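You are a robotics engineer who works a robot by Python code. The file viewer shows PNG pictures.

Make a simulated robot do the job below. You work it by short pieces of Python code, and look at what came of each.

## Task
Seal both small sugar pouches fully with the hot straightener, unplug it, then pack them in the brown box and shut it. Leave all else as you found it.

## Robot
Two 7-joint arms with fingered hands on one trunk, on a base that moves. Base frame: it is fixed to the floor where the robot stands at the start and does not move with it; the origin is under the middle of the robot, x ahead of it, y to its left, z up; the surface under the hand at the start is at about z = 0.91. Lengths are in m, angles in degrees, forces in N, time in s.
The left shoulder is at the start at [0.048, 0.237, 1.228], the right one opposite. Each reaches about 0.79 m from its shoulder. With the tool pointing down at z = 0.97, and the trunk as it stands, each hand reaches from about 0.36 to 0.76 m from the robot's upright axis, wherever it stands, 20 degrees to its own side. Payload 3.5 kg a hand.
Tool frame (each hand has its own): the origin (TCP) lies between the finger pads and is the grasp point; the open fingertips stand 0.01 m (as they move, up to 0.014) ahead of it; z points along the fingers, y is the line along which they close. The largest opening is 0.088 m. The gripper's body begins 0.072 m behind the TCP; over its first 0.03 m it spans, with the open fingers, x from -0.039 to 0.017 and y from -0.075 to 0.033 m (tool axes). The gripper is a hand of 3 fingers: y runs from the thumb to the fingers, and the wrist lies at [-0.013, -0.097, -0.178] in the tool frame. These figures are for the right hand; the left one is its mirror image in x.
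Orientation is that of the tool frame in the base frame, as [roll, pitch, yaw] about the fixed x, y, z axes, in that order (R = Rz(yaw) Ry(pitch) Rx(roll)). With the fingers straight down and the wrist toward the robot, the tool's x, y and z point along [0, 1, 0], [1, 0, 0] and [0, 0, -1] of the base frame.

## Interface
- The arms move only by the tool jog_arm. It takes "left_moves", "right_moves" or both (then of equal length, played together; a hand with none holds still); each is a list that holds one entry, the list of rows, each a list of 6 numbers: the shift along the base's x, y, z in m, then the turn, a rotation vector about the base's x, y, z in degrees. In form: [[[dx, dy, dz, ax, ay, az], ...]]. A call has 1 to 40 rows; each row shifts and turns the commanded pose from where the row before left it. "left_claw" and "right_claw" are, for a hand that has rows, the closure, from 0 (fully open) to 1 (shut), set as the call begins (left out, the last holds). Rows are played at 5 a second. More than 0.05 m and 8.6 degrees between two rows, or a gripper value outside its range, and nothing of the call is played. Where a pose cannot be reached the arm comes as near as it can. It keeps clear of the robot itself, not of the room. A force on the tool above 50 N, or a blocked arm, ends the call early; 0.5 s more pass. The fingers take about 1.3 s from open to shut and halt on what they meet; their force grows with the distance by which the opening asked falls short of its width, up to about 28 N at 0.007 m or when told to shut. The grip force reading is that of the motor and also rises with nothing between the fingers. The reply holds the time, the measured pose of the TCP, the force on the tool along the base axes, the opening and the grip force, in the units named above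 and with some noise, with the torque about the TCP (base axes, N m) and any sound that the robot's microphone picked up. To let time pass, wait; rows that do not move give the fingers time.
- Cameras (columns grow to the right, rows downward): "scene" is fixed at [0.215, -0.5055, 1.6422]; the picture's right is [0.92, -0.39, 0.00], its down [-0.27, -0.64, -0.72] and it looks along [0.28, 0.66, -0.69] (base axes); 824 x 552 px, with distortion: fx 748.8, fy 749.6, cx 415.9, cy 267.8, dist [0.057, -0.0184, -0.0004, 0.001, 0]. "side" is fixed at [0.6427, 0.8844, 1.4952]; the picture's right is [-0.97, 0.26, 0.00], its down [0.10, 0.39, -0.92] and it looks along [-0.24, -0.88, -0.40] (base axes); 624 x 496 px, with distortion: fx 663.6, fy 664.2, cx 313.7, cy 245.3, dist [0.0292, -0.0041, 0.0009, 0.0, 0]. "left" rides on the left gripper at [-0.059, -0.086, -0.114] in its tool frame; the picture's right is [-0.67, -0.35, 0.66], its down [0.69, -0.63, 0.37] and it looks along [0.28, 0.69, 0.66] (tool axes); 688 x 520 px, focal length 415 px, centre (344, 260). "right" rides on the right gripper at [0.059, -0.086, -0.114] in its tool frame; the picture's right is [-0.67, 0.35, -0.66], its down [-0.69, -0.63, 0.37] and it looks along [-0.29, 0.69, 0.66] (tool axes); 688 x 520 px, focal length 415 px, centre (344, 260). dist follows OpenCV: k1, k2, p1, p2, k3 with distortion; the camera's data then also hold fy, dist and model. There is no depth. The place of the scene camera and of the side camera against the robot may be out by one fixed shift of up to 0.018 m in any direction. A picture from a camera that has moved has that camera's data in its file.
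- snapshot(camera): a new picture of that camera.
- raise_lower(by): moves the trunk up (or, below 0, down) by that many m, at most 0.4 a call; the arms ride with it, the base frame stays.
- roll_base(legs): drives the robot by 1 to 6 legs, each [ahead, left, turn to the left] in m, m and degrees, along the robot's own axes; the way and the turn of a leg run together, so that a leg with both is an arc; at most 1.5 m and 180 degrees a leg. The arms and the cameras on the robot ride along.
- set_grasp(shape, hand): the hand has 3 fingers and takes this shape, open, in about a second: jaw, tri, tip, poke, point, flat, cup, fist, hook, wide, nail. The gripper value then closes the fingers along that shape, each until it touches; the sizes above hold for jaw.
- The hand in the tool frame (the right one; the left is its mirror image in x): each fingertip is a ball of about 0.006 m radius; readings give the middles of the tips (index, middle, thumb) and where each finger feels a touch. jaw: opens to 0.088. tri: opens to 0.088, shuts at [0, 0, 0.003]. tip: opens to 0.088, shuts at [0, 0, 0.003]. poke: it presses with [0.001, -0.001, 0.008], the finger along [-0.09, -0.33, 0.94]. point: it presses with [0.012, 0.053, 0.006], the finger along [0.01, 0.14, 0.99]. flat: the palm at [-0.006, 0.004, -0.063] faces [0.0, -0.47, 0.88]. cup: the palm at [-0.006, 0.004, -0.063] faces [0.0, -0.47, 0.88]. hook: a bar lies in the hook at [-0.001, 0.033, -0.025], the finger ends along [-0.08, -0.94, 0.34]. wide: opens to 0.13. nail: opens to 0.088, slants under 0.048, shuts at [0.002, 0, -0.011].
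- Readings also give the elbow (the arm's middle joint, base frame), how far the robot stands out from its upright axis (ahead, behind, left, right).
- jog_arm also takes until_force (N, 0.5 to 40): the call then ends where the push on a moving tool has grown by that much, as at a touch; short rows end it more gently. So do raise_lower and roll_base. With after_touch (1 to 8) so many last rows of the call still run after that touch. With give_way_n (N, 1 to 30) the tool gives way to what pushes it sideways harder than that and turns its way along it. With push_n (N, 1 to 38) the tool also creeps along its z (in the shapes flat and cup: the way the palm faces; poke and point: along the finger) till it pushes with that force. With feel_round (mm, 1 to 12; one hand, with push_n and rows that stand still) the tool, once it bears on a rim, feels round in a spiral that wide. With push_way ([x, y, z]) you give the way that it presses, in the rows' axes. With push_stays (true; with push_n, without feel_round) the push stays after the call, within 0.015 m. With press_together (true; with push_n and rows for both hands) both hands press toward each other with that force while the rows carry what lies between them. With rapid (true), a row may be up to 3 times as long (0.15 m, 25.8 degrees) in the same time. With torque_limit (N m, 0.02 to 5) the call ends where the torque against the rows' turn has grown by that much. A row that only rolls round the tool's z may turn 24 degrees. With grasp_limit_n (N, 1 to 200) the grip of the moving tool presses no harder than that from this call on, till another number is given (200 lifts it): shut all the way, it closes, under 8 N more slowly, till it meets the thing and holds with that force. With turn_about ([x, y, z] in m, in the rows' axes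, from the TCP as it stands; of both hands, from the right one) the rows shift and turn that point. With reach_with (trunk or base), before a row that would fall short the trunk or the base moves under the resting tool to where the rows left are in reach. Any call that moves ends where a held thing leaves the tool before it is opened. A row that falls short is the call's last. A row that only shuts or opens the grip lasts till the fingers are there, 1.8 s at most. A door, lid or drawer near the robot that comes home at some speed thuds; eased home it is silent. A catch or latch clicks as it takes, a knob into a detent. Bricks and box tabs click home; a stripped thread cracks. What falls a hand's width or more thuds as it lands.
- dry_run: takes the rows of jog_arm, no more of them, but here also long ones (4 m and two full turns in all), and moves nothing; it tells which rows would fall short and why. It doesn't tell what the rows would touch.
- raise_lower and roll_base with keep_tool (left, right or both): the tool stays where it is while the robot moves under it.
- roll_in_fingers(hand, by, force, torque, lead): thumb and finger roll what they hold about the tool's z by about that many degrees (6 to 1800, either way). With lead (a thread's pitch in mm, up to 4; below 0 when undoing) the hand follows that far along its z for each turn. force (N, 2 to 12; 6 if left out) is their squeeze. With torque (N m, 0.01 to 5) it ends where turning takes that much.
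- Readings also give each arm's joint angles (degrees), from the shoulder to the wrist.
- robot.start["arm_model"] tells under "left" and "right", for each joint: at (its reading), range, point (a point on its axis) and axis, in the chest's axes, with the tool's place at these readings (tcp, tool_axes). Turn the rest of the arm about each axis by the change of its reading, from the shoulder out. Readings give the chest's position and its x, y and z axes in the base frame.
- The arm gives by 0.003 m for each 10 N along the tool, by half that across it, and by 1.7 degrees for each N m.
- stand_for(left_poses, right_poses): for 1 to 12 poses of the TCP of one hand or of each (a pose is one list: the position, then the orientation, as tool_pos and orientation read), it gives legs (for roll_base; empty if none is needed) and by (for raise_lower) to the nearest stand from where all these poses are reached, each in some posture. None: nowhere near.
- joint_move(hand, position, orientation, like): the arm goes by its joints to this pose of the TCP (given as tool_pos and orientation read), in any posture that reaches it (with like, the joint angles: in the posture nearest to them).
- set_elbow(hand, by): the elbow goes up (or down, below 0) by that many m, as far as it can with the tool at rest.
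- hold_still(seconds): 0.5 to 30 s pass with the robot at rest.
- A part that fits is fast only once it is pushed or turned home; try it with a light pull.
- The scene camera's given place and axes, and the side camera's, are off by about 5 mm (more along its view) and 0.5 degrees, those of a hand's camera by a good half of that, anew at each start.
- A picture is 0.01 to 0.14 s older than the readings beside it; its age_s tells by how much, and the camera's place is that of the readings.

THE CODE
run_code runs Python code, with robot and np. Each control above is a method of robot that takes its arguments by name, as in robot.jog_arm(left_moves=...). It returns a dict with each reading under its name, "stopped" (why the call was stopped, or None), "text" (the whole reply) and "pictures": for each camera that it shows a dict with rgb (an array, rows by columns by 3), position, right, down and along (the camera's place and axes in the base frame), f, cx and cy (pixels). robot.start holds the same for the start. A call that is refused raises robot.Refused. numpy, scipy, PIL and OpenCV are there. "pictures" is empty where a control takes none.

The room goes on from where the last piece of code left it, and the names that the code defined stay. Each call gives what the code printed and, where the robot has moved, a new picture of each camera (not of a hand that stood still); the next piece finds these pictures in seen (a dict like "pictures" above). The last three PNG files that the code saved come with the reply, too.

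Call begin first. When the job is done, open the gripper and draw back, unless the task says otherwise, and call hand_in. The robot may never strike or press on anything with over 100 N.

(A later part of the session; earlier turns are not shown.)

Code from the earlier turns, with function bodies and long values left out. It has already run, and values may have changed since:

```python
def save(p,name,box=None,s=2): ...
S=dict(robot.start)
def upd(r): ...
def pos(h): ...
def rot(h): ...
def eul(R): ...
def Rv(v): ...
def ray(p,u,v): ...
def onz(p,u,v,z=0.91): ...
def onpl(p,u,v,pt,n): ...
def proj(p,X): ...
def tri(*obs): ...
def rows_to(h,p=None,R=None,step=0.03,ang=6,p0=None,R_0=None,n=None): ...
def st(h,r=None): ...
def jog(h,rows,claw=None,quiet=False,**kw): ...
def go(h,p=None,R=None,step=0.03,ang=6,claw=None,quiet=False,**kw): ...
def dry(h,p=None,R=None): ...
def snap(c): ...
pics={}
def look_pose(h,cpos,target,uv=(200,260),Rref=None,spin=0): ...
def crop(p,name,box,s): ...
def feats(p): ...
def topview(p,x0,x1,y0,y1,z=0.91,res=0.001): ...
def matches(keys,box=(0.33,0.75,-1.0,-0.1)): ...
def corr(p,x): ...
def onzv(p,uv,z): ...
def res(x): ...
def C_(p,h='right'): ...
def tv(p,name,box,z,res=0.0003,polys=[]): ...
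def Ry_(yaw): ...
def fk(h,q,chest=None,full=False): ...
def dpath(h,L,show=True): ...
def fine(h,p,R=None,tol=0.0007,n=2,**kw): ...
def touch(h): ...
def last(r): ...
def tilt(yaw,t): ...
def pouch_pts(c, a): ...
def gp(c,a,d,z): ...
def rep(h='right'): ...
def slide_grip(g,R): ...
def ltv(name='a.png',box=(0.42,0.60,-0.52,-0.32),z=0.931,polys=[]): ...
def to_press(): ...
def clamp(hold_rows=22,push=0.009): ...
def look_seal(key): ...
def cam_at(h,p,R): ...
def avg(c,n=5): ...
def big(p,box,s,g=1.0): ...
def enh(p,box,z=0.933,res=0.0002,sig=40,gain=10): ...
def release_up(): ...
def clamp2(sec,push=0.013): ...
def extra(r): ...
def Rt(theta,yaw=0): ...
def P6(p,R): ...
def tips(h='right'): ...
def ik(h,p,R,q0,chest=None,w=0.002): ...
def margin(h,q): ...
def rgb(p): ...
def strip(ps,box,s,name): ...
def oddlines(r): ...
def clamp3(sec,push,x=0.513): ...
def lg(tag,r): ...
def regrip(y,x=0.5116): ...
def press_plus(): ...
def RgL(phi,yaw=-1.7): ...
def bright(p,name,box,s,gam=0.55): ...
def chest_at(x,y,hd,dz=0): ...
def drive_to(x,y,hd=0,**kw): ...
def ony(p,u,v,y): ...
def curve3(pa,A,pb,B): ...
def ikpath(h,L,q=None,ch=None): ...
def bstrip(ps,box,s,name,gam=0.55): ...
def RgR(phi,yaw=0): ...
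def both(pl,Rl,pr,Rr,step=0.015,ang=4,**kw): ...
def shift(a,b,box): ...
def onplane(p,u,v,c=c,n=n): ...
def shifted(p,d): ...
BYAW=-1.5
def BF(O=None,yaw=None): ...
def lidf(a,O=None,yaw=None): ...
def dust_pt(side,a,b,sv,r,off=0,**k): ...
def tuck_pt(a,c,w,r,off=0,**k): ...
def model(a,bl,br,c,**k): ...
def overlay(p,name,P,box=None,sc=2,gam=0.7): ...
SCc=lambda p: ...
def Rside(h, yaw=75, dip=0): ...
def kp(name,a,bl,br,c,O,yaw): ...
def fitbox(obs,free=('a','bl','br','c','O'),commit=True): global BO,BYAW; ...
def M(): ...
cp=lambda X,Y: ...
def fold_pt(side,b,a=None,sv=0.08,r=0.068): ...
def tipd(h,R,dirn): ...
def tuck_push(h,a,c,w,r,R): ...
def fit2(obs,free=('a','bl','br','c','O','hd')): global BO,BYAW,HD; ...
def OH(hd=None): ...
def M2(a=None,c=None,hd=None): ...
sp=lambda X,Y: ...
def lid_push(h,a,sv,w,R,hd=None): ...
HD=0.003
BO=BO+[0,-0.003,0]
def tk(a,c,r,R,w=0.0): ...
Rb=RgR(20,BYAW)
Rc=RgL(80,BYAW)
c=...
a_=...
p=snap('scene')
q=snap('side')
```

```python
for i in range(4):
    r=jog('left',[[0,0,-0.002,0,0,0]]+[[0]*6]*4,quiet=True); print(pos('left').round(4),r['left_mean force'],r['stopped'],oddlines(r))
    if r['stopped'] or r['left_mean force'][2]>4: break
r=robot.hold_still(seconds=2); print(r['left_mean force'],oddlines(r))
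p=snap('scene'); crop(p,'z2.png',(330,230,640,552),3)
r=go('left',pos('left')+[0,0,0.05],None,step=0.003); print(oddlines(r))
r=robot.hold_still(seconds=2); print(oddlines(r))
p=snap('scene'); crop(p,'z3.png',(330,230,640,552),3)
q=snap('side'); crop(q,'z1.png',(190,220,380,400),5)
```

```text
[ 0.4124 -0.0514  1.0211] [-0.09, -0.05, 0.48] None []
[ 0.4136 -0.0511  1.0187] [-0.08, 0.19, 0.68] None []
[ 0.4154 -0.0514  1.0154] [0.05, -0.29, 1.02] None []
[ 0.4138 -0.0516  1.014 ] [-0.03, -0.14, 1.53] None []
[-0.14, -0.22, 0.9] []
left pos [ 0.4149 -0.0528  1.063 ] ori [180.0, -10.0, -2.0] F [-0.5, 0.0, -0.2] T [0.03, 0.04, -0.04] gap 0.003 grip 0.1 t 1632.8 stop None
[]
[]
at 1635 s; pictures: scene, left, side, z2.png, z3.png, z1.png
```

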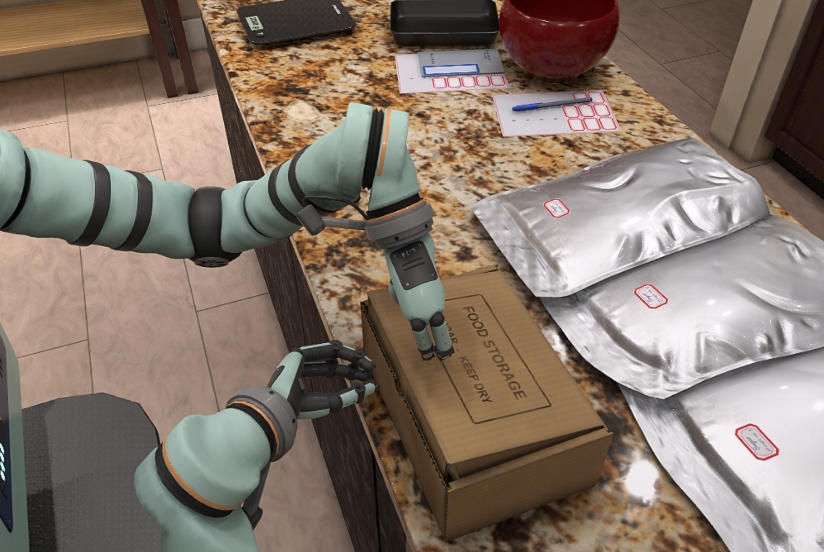

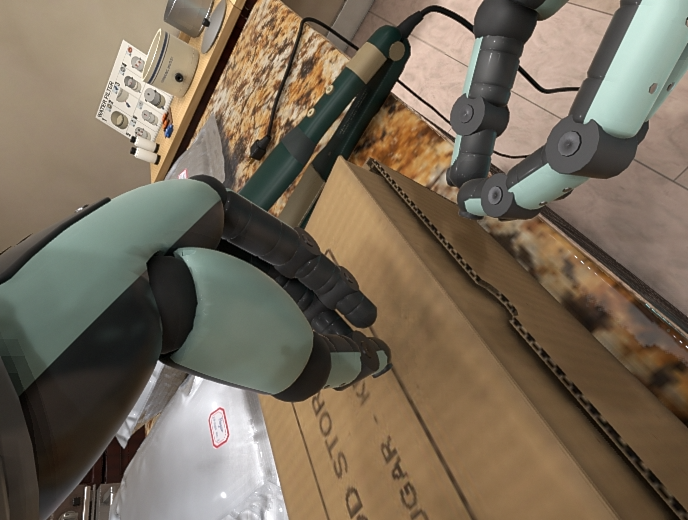

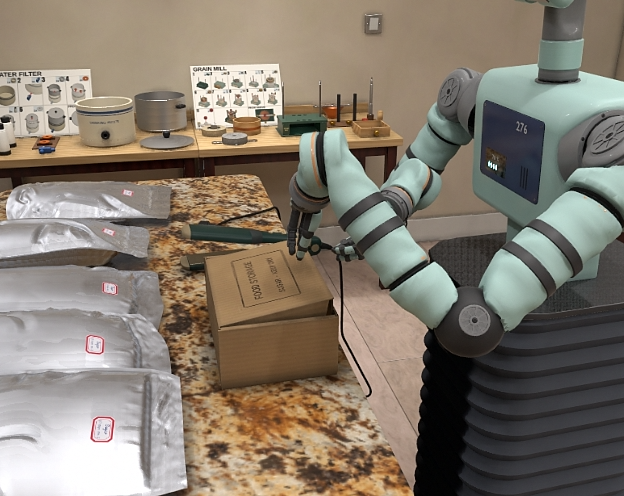

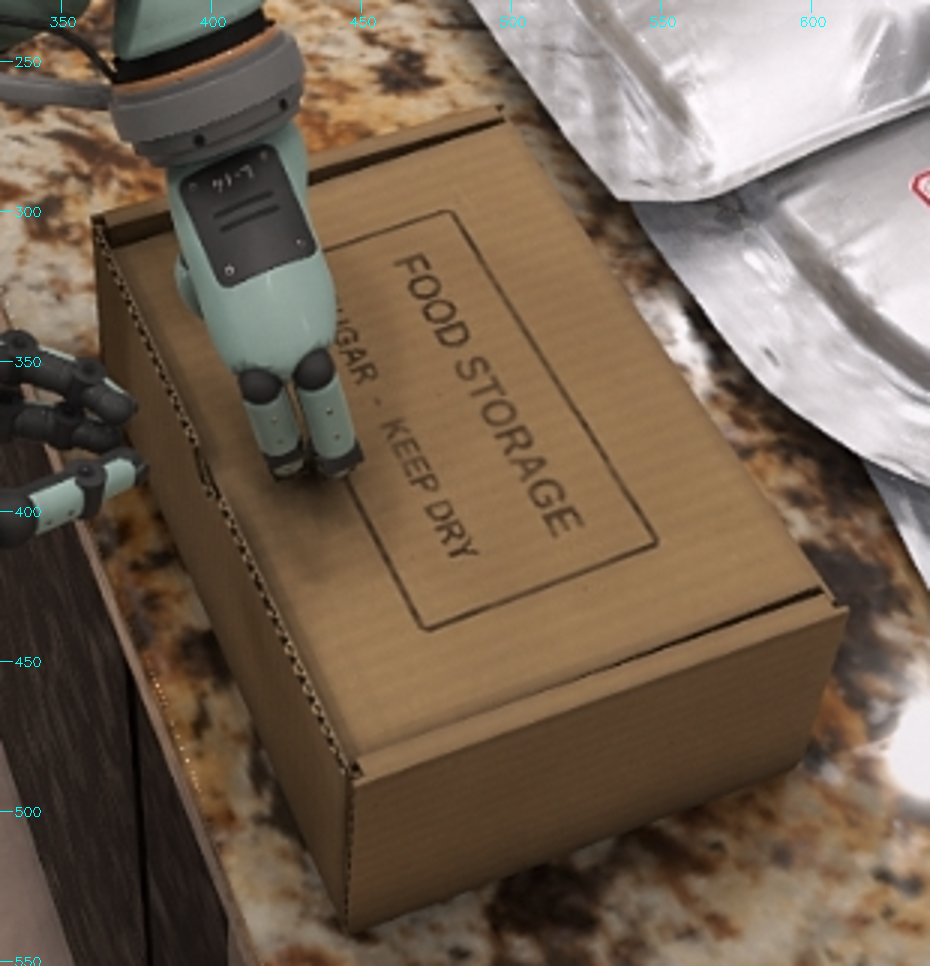

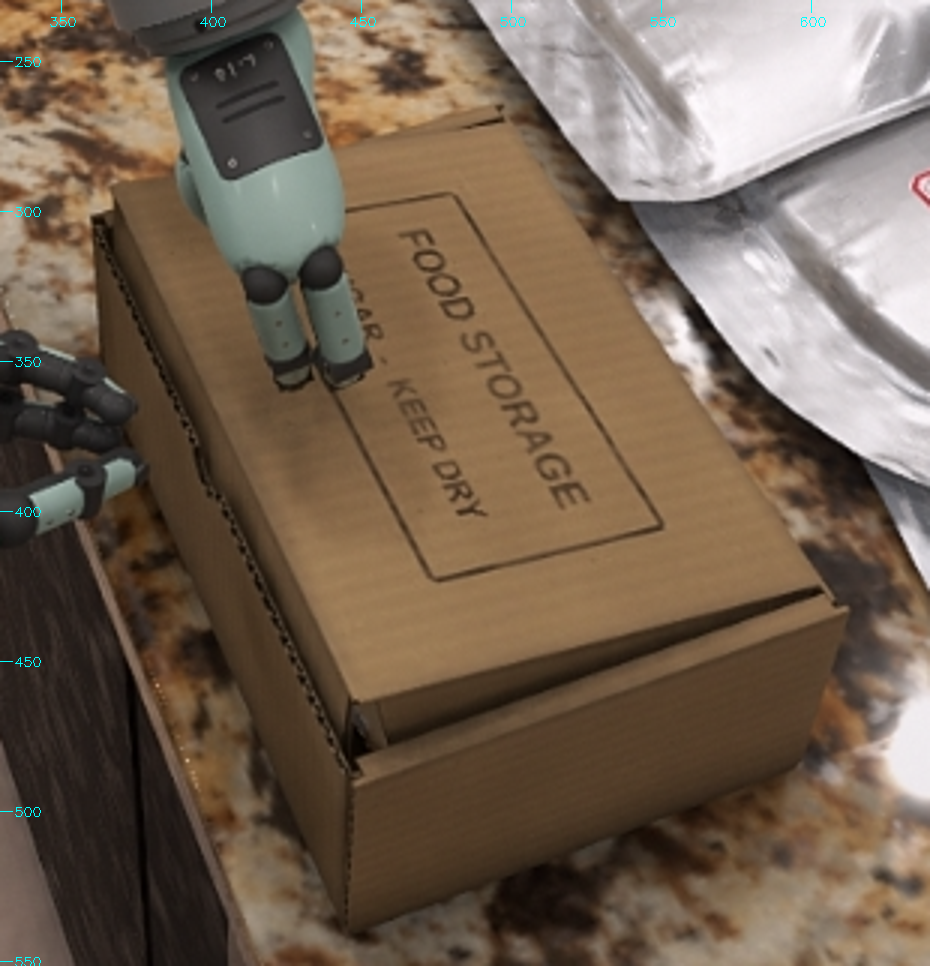

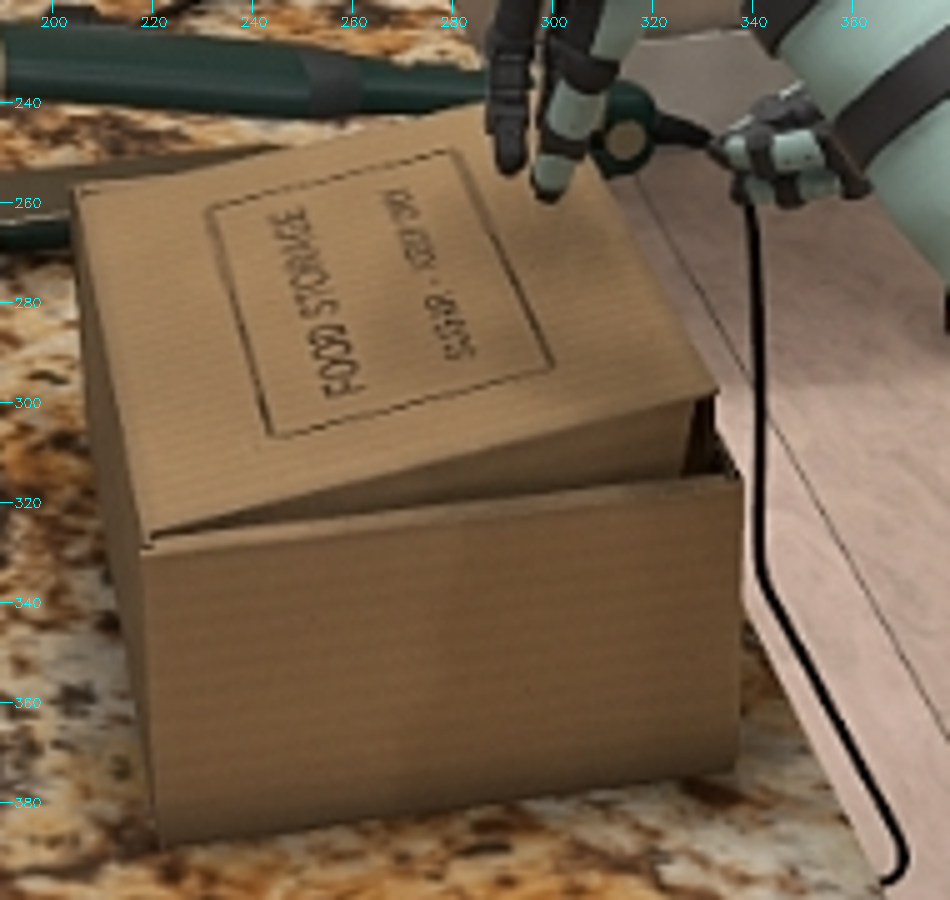

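```python
go('left',(0.408,-0.052,1.016),None,step=0.005,quiet=True)
for i in range(6):
    r=jog('left',[[0,0,-0.002,0,0,0]]+[[0]*6]*4,quiet=True); print(pos('left').round(4),r['left_mean force'],r['stopped'],oddlines(r))
    if r['stopped'] or r['left_mean force'][2]>4: break
for t in (3,10,20):
    r=robot.hold_still(seconds=t); print(t,r['left_mean force'],oddlines(r))
upd(r)
p=snap('scene'); crop(p,'z2.png',(330,230,640,552),3)
for zt in (1.018,1.024,1.03,1.036):
    go('left',(0.408,-0.052,zt),None,step=0.003,quiet=True); r=upd(robot.hold_still(seconds=2.5)); print(zt,pos('left').round(4),r['left_mean force'])
r=go('left',pos('left')+[0,0,0.04],None,step=0.005); print(oddlines(r))
r=robot.hold_still(seconds=2); print(oddlines(r))
q=snap('side'); crop(q,'z1.png',(190,220,380,400),5)
```

```text
[ 0.4061 -0.0498  1.0138] [0.2, 0.17, 0.75] None []
[ 0.4067 -0.0509  1.0124] [0.77, 0.04, 1.45] None []
[ 0.4056 -0.0507  1.0126] [-1.33, -0.21, 5.21] None []
3 [-0.66, 0.32, 6.14] []
10 [-1.28, 1.17, 6.4] []
20 [-0.91, 0.88, 6.37] []
1.018 [ 0.4088 -0.0521  1.014 ] [-0.09, -0.19, 0.56]
1.024 [ 0.4082 -0.0508  1.0239] [-0.04, 0.01, 0.33]
1.03 [ 0.4082 -0.0531  1.03  ] [-0.09, 0.08, 0.41]
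1.036 [ 0.4093 -0.0531  1.036 ] [0.01, -0.05, 0.22]
left pos [ 0.4066 -0.0514  1.076 ] ori [-180.0, -10.0, -2.0] F [0.6, 0.3, -0.2] T [0.0, -0.05, 0.02] gap 0.0059 grip 0.0 t 1689.4 stop None
[]
[]
at 1691 s; pictures: scene, left, side, z2.png, z1.png
```

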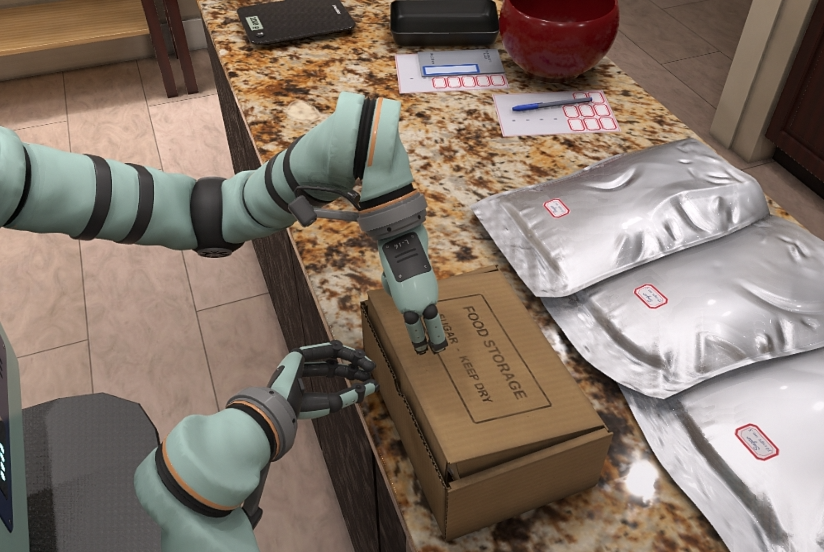

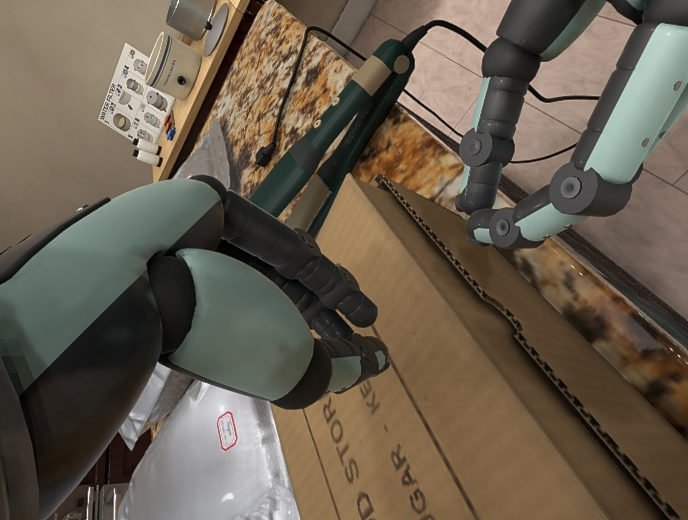

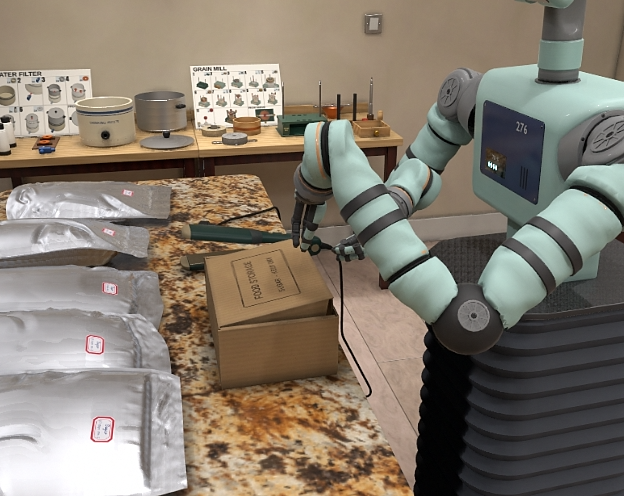

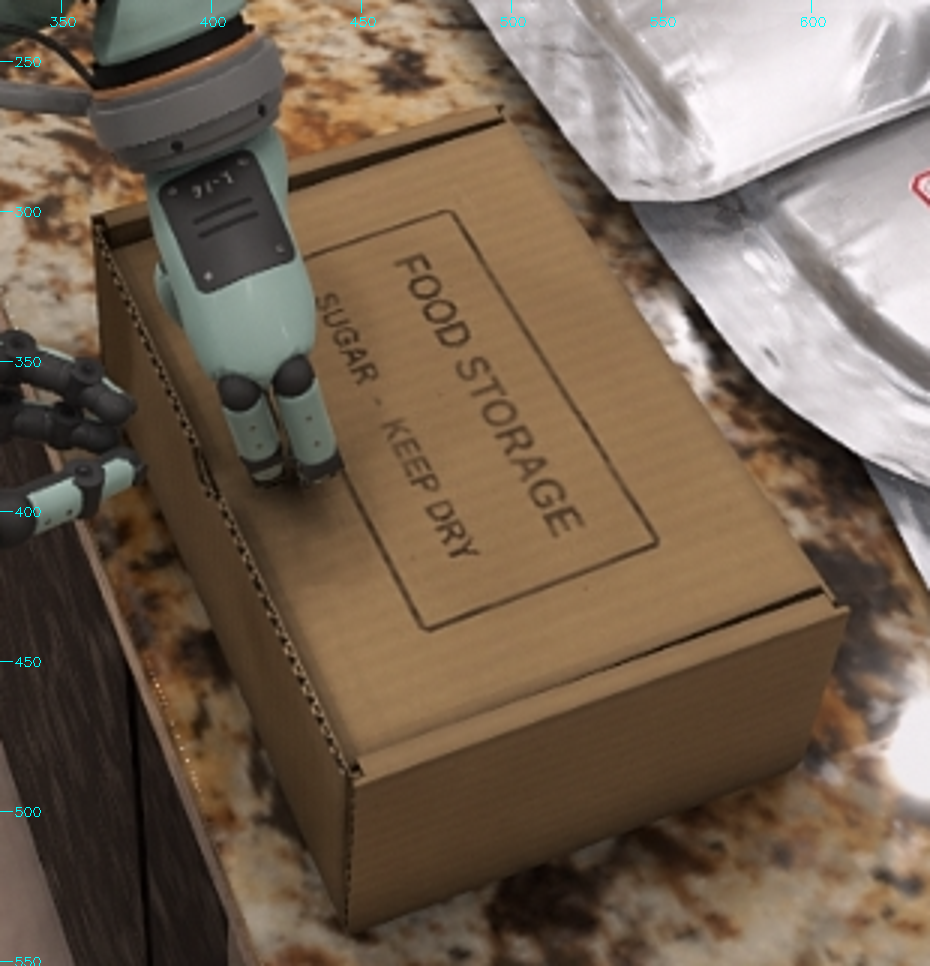

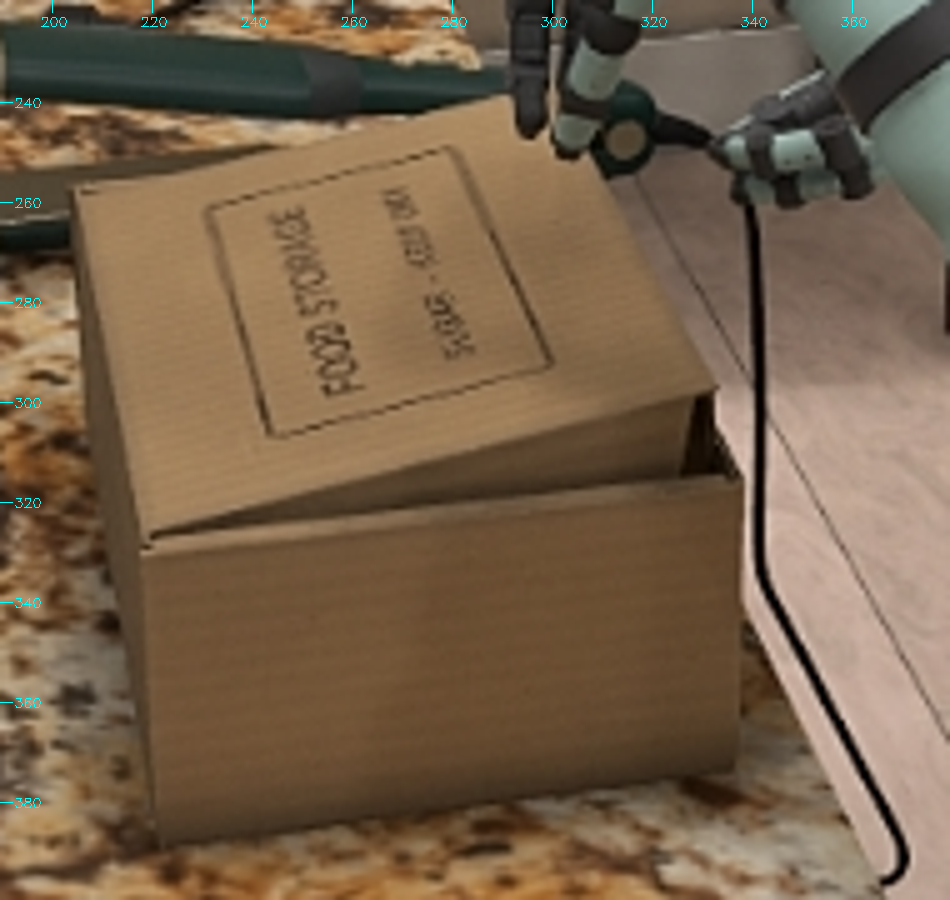

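```python
go('left',(0.47,-0.04,1.13),RgL(82,BYAW),step=0.025,quiet=True)
go('right',(0.33,-0.12,1.04),RgR(10,BYAW),step=0.015); print(S['right_joint angles'])
r=upd(robot.set_grasp(shape='point',hand='right')); print([l for l in r['text'].split('\n') if l.startswith(('right_finger','right_shape'))])
r=jog('right',[[0]*6]*3); print([l for l in r['text'].split('\n') if l.startswith(('right_finger','right_shape'))])
rr=C_(avg('right',2)); pics['notch']=rr
O,f,u,z=BF()
overlay(rr,'z1.png',M2(a=7.5,c=97)+[[O+0.173*f+[0,0,-0.002],O+0.173*f+[0,0,-0.017]]],(0,0,500,520),2,gam=0.55)
```

```text
right pos [ 0.3277 -0.1181  1.0392] ori [179.3, 79.9, 177.8] F [-0.3, 1.5, -0.3] T [0.02, -0.02, 0.04] gap 0.004 grip 0.2 t 1694.1 stop None
[-1.3, 26.6, -41.0, 143.9, 4.2, -50.1, -46.2]
['right_finger_gap: 0.0', 'right_shape: point', 'right_fingertips: [[0.0119, 0.0542, -0.0005], [-0.0081, -0.0068, -0.0441], [0.016, 0.028, -0.0234]]']
right pos [ 0.3305 -0.1193  1.0386] ori [179.3, 79.8, 177.7] F [-0.8, -0.1, 0.2] T [0.0, 0.0, 0.01] gap 0.0806 grip 0.0 t 1696.4 stop None
['right_finger_gap: 0.0806', 'right_shape: point', 'right_fingertips: [[0.0108, 0.0527, -0.0005], [-0.0076, -0.0067, -0.0486], [0.015, 0.0261, -0.021]]']
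at 1696 s; pictures: scene, right, left, side, z1.png
```

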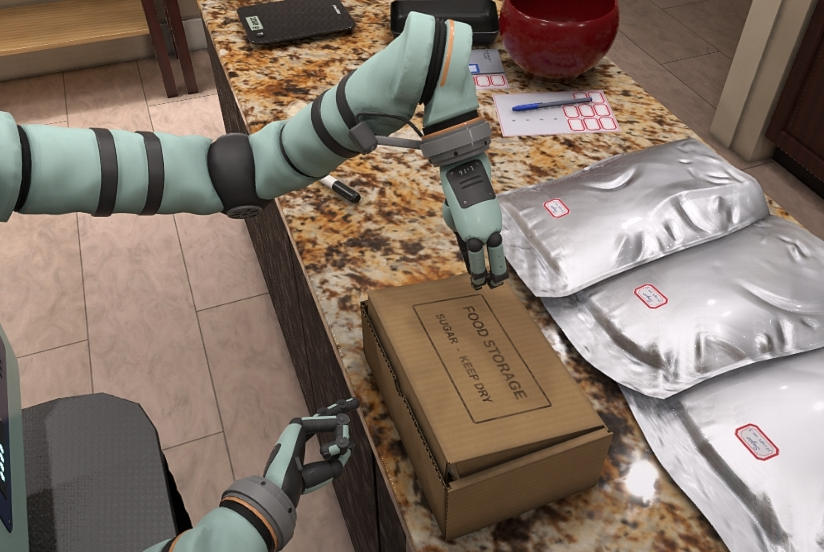

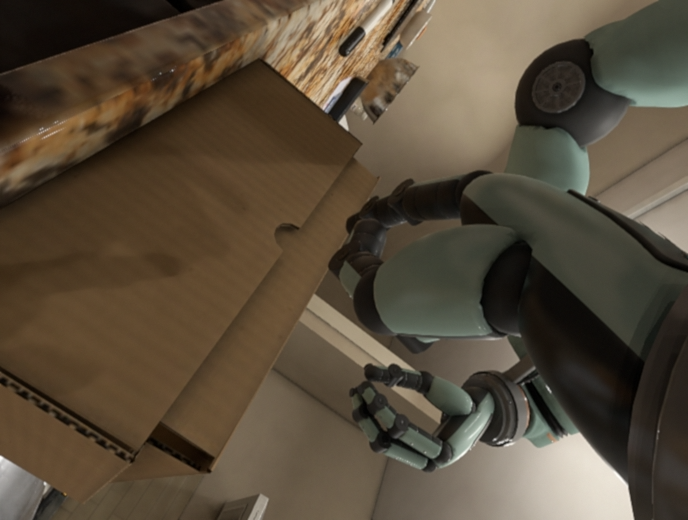

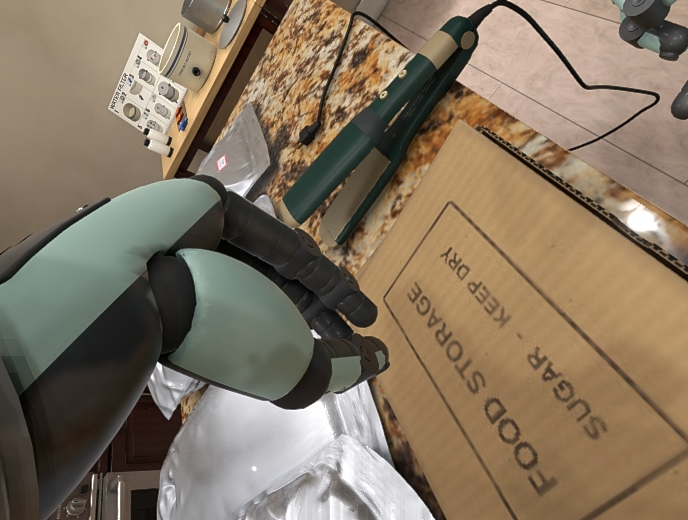

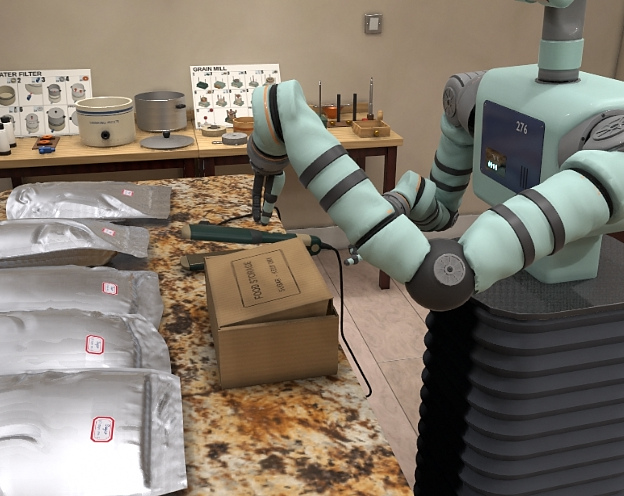

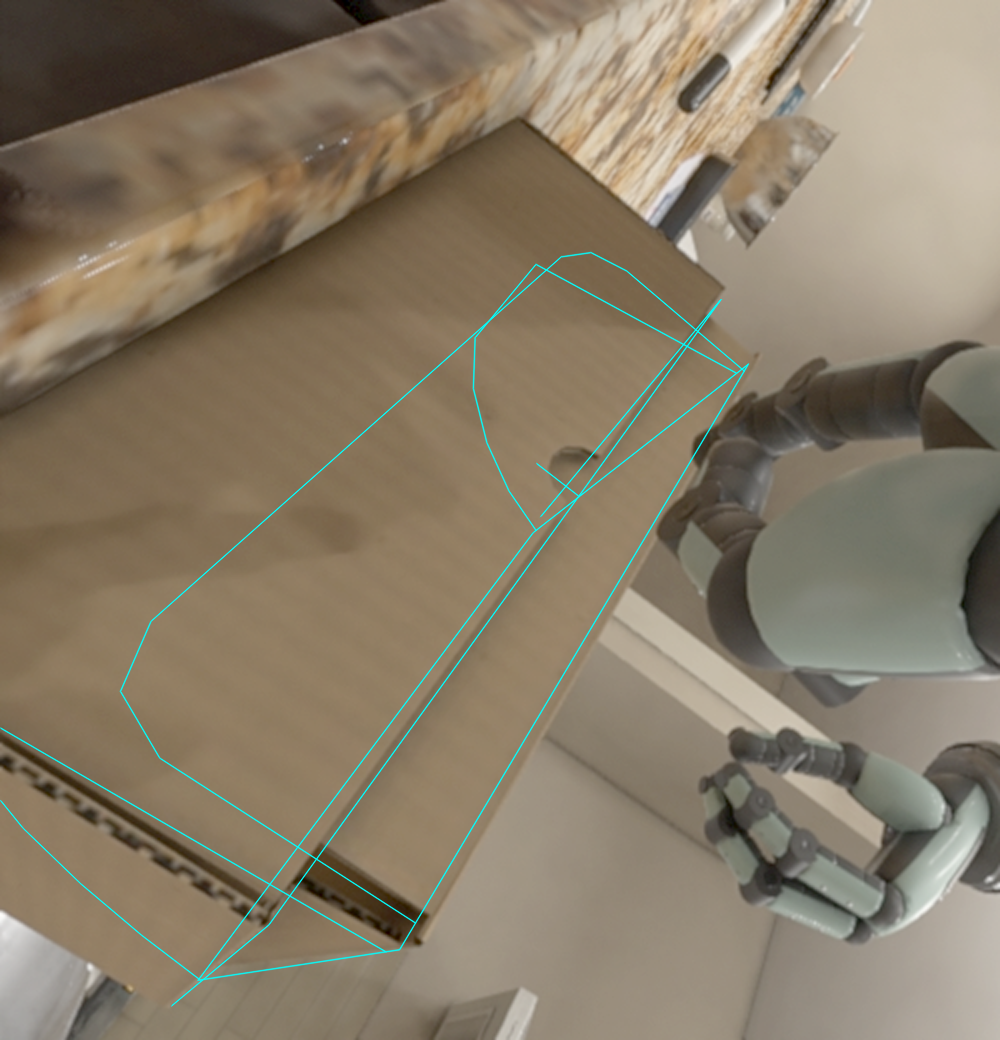

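```python
TI=np.array([0.0108,0.0527,-0.0005])
def idx(): return pos('right')+rot('right')@np.array(S['right_fingertips'][0])
def goi(X,R,**k): return go('right',np.array(X)-R@TI,R,**k)
Ri=RgR(8,-28)
dpath('right',[(np.array([0.345,-0.05,1.02])-Ri@TI,Ri)])
goi((0.345,-0.05,1.02),Ri,step=0.012); print(idx(),S['right_joint angles'])
r2=C_(avg('right',2)); pics['notch2']=r2
bright(r2,'z1.png',(60,60,460,460),2); bright(rr,'z2.png',(240,190,340,290),8)
```

```text
2 right hand would fall short: row 2 (row 2: the arm would meet the robot's body; short by 0.006 m and 6.0 degrees; another posture of the arm reaches the last pose; with reach_with the robot looks for a place from which the rows are in reach)
right pos [ 0.3229 -0.0983  1.0302] ori [178.4, 82.3, 151.7] F [0.2, -0.3, -0.1] T [0.0, 0.0, -0.01] gap 0.0806 grip 0.0 t 1698.5 stop None
[ 0.3449 -0.0503  1.0198] [3.2, 12.2, -60.6, 133.5, -35.8, -76.8, -13.9]
at 1698 s; pictures: scene, right, side, z1.png, z2.png
```

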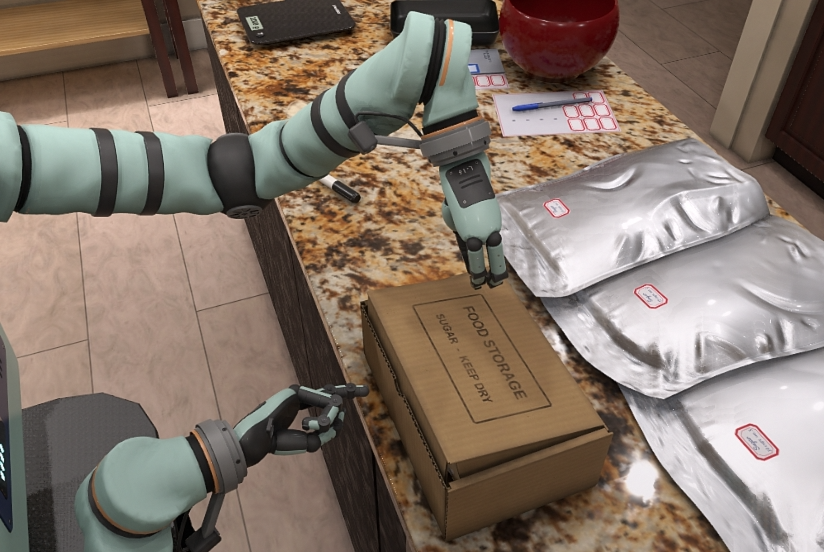

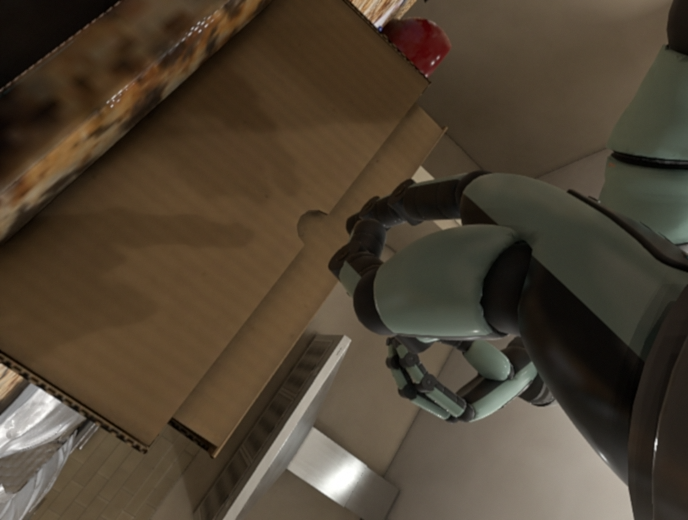

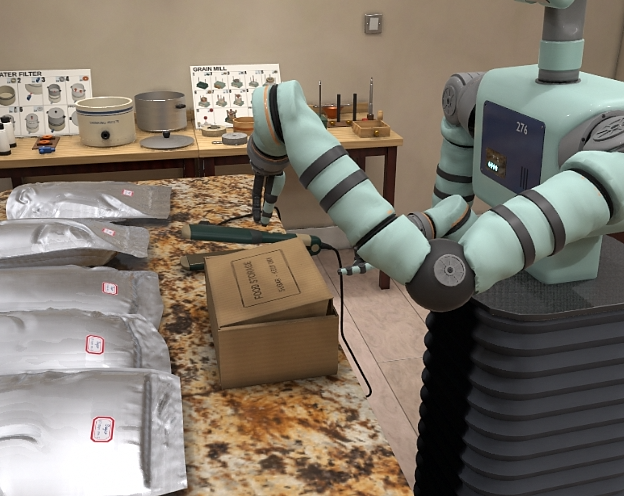

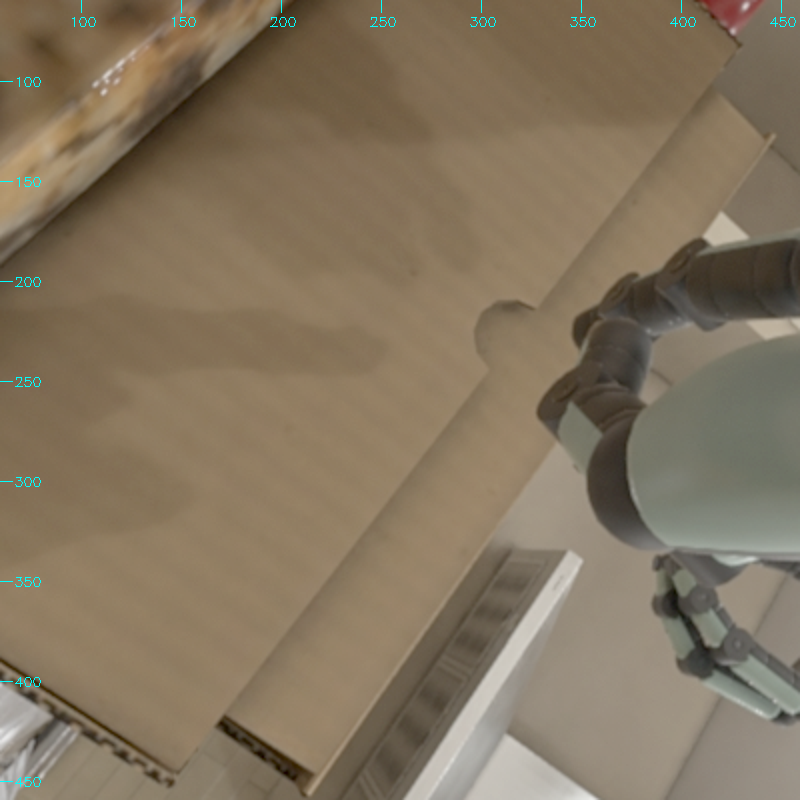

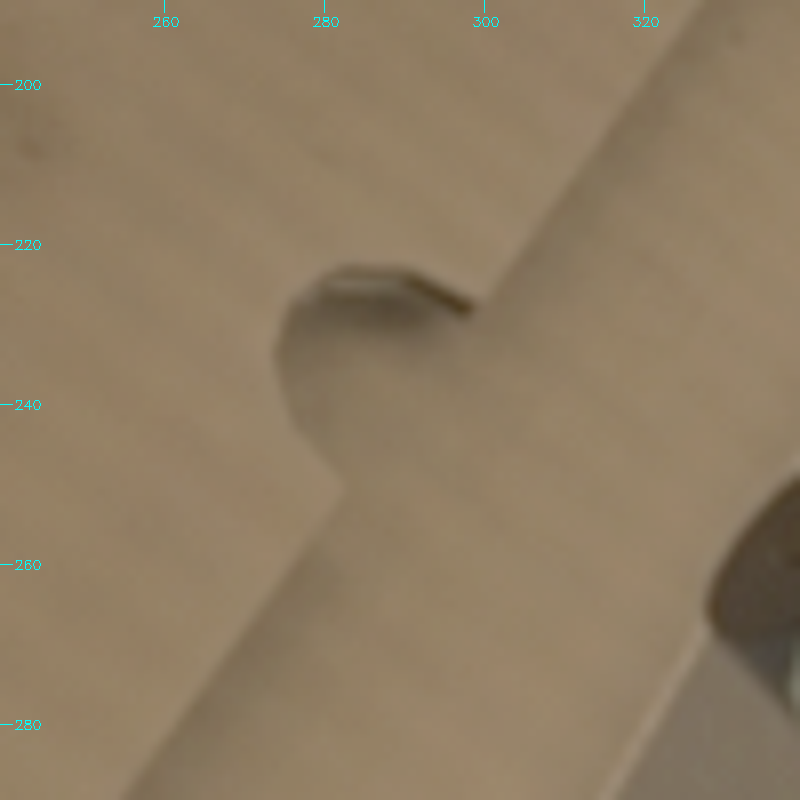

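```python
print('notchL',tri((rr,299,229),(r2,329,213))); print('notchR',tri((rr,282.5,250.5),(r2,304,244)))
print('FR',tri((rr,137,457),(r2,148,448))); print('FL',tri((rr,361,144),(r2,429,82)))
print('lid cornerR',tri((rr,212,471),(r2,215,456))); print('lid cornerL',tri((rr,378,178),(r2,446,127)))
print(BO,BYAW,HD,[kp(k,0,0,0,0,BO,BYAW).round(4) for k in('FL','FR')])
Rk=RgL(86,BYAW)
L=[((0.56,-0.045,1.10),Rk),((0.588,-0.05,1.06),Rk),((0.588,-0.05,0.998),Rk)]
dpath('left',L); ikpath('left',L)
```

```text
notchL (array([ 0.3803, -0.0378,  1.0084]), [0.0003, 0.0003])
notchR (array([ 0.3762, -0.0617,  1.0078]), [0.0001, 0.0001])
FR (array([ 0.3746, -0.1765,  1.0093]), [0.0002, 0.0002])
FL (array([0.3833, 0.0762, 1.0078]), [0.0001, 0.0001])
lid cornerR (array([ 0.3811, -0.1664,  1.0365]), [0.0, 0.0])
lid cornerL (array([0.3899, 0.0661, 1.0349]), [0.0004, 0.0004])
[ 0.5577 -0.0561  1.012 ] -1.9974374150380585 0.003 [array([0.3893, 0.0764, 1.01  ]), array([ 0.3804, -0.1765,  1.01  ])]
3 every row is in reach
   [  77.   12.  -16.   47.  103. -113.  -23.] 0.0 0.0 35 [0.31 0.16 1.19] [0.56 0.05 1.28]
   [  86.    8.  -17.   19.   98. -100.  -45.] 0.0 0.0 17 [0.31 0.12 1.23] [0.59 0.05 1.24]
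   [ 84.   6. -20.  11.  98. -90. -56.] 0.002 0.5 9 [0.31 0.11 1.21] [0.59 0.05 1.18]
at 1698 s; pictures: scene, side
```

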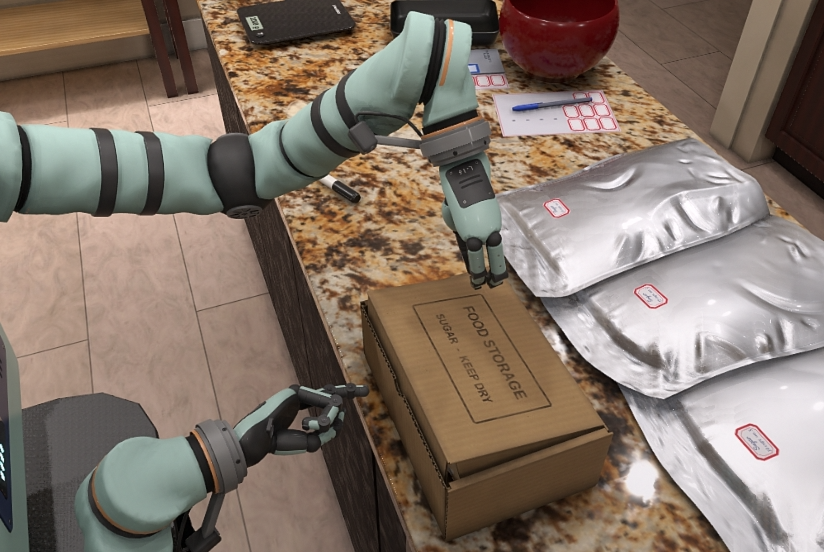

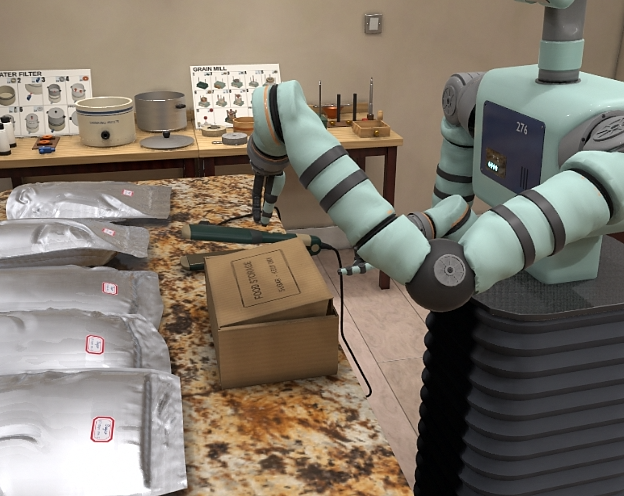

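```python
BO=np.array([0.5545,-0.056,1.012]); HD=0.002
go('left',(0.56,-0.045,1.10),Rk,step=0.02,quiet=True); go('left',(0.584,-0.05,1.06),Rk,step=0.012,quiet=True)
go('left',(0.584,-0.05,1.0),Rk,step=0.008,until_force=3)
for i in range(9):
    r=jog('left',[[-0.002,0,0,0,0,0]]+[[0]*6]*6,quiet=True); print(pos('left').round(4),r['left_mean force'])
    if r['left_mean force'][0]>0.7: break
print(idx())
```

```text
left pos [ 0.5814 -0.0499  0.9997] ori [-179.9, -4.2, -1.8] F [-0.1, -0.2, 0.1] T [0.06, 0.0, 0.01] gap 0.0059 grip 0.0 t 1704.1 stop None
[ 0.5806 -0.0497  1.    ] [-0.08, -0.18, 0.01]
[ 0.5779 -0.0501  0.9999] [0.0, 0.01, -0.04]
[ 0.5765 -0.0505  0.999 ] [0.0, -0.03, -0.35]
[ 0.5749 -0.0496  0.9997] [0.0, -0.07, -0.05]
[ 0.5709 -0.0499  0.999 ] [-0.16, -0.19, 0.1]
[ 0.5701 -0.0504  0.9996] [1.09, -0.17, 0.29]
[ 0.3451 -0.0507  1.0198]
at 1713 s; pictures: scene, left, side
```

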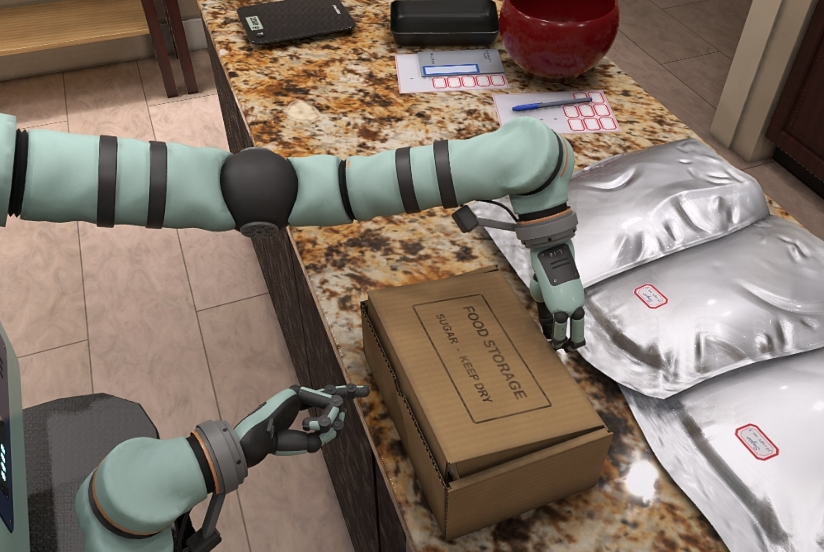

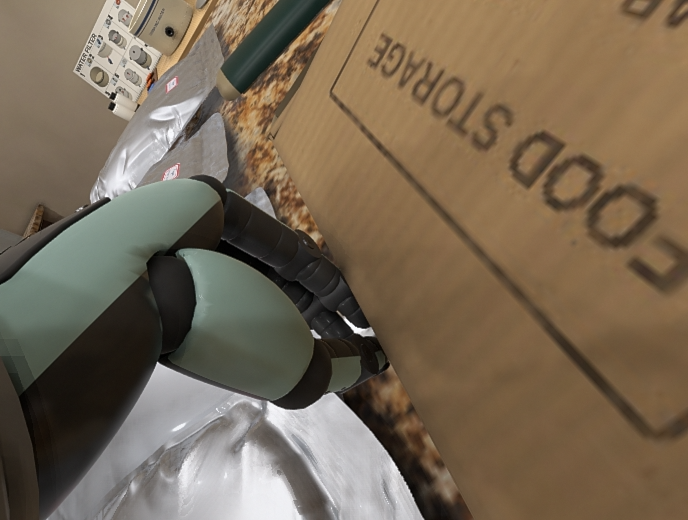

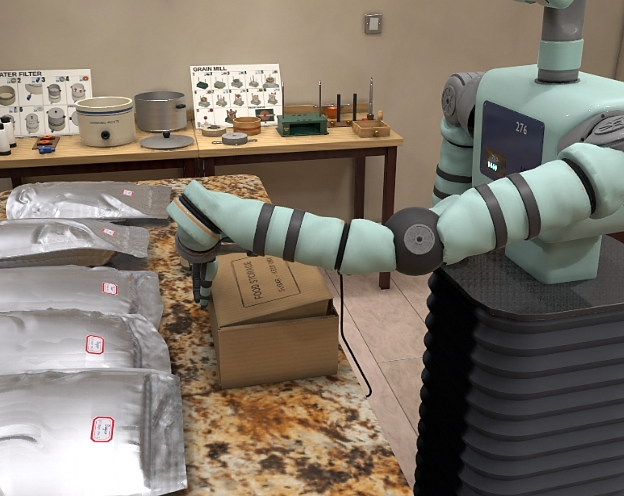

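```python
goi((0.370,-0.053,1.011),Ri,step=0.008,quiet=True)
for i in range(11):
    r=jog('right',[[0.002,0,0,0,0,0]]+[[0]*6]*5,quiet=True); print(idx().round(4),r['right_mean force'],r['left_mean force'],S.get('right_touch') if 'right_touch' in r else None)
    if r['right_mean force'][0]<-3: break
```

```text
[ 0.3724 -0.0531  1.0113] [0.18, 0.12, -0.03] [1.36, -0.29, 0.18] None
[ 0.373 -0.053  1.01 ] [-0.13, -0.15, -0.18] [1.48, -0.4, 0.36] None
[ 0.3755 -0.053   1.012 ] [-0.28, 0.04, -0.14] [0.99, 0.32, -0.03] None
[ 0.3776 -0.0522  1.0116] [0.02, -0.29, -0.01] [1.21, 0.08, 0.22] None
[ 0.3787 -0.0523  1.0124] [-0.13, -0.07, 0.03] [1.97, -0.31, 0.16] None
[ 0.3811 -0.052   1.0112] [-1.56, 0.03, 0.07] [1.6, -0.38, 0.07] [[0.008, 0.0582, 0.0036], None, None]
[ 0.3829 -0.053   1.0108] [-2.19, 0.22, 0.08] [1.71, -0.33, 0.3] [[0.0088, 0.0577, 0.0043], None, None]
[ 0.3853 -0.0522  1.0113] [-3.04, -0.13, 0.32] [1.52, 0.52, 0.31] [[0.0092, 0.0575, 0.005], None, None]
at 1726 s; pictures: scene, right, side
```

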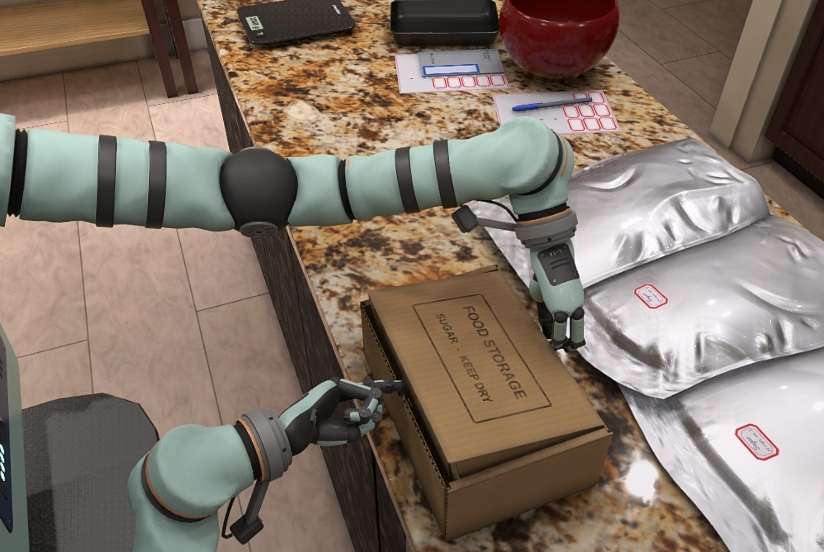

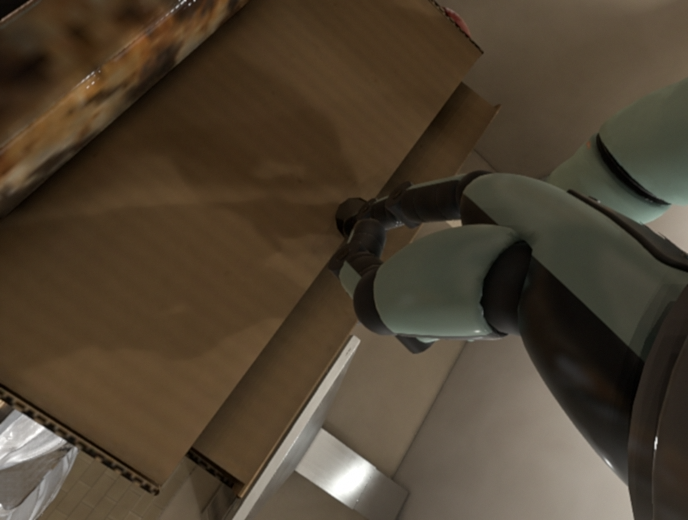

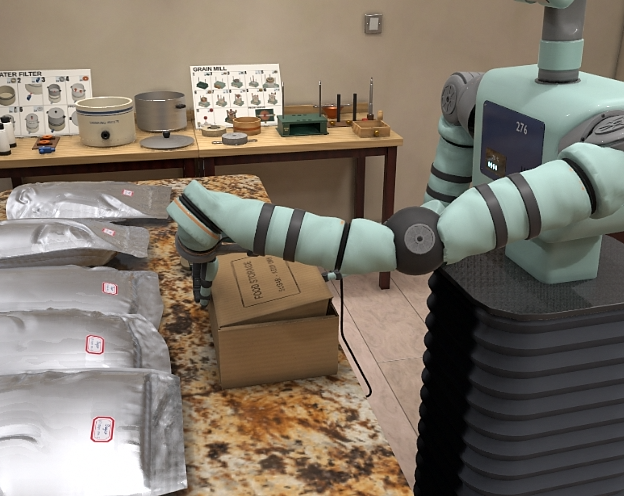

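```python
X0=idx(); Hc=np.array([0.5565,X0[1],1.012])
for th in (5,10,16,22,27,32):
    X=Hc+Rv([0,th,0])@(X0-Hc); R_=RgR(8+th*0.4,-28)
    r=goi(X,R_,step=0.004,quiet=True,until_force=6)
    r2=jog('right',[[0]*6]*3,quiet=True); print(th,idx().round(4),r2['right_mean force'],r2['left_mean force'],r['stopped'],oddlines(r))
    if r['stopped']: break
p=snap('scene'); overlay(SCc(p),'z2.png',M2(a=40,c=110),(330,180,680,552))
```

```text
5 [ 0.3869 -0.0527  1.0249] [-3.15, -0.26, 0.54] [1.86, 0.27, 0.53] None []
10 [ 0.3867 -0.0516  1.0405] [-1.75, 0.03, 0.15] [1.23, -0.1, -0.07] None []
16 [ 0.3927 -0.0531  1.0588] [-1.63, 0.14, 0.36] [2.0, 0.13, 0.33] None []
22 [ 0.3977 -0.051   1.0739] [-1.74, -0.54, 0.32] [1.71, -0.35, 0.21] None []
27 [ 0.4039 -0.0537  1.088 ] [-1.8, 0.75, 0.21] [1.99, -0.07, -0.05] None []
32 [ 0.4103 -0.0522  1.1015] [-1.57, -0.31, 0.26] [1.61, -0.15, 0.32] None []
at 1739 s; pictures: scene, right, side, z2.png
```

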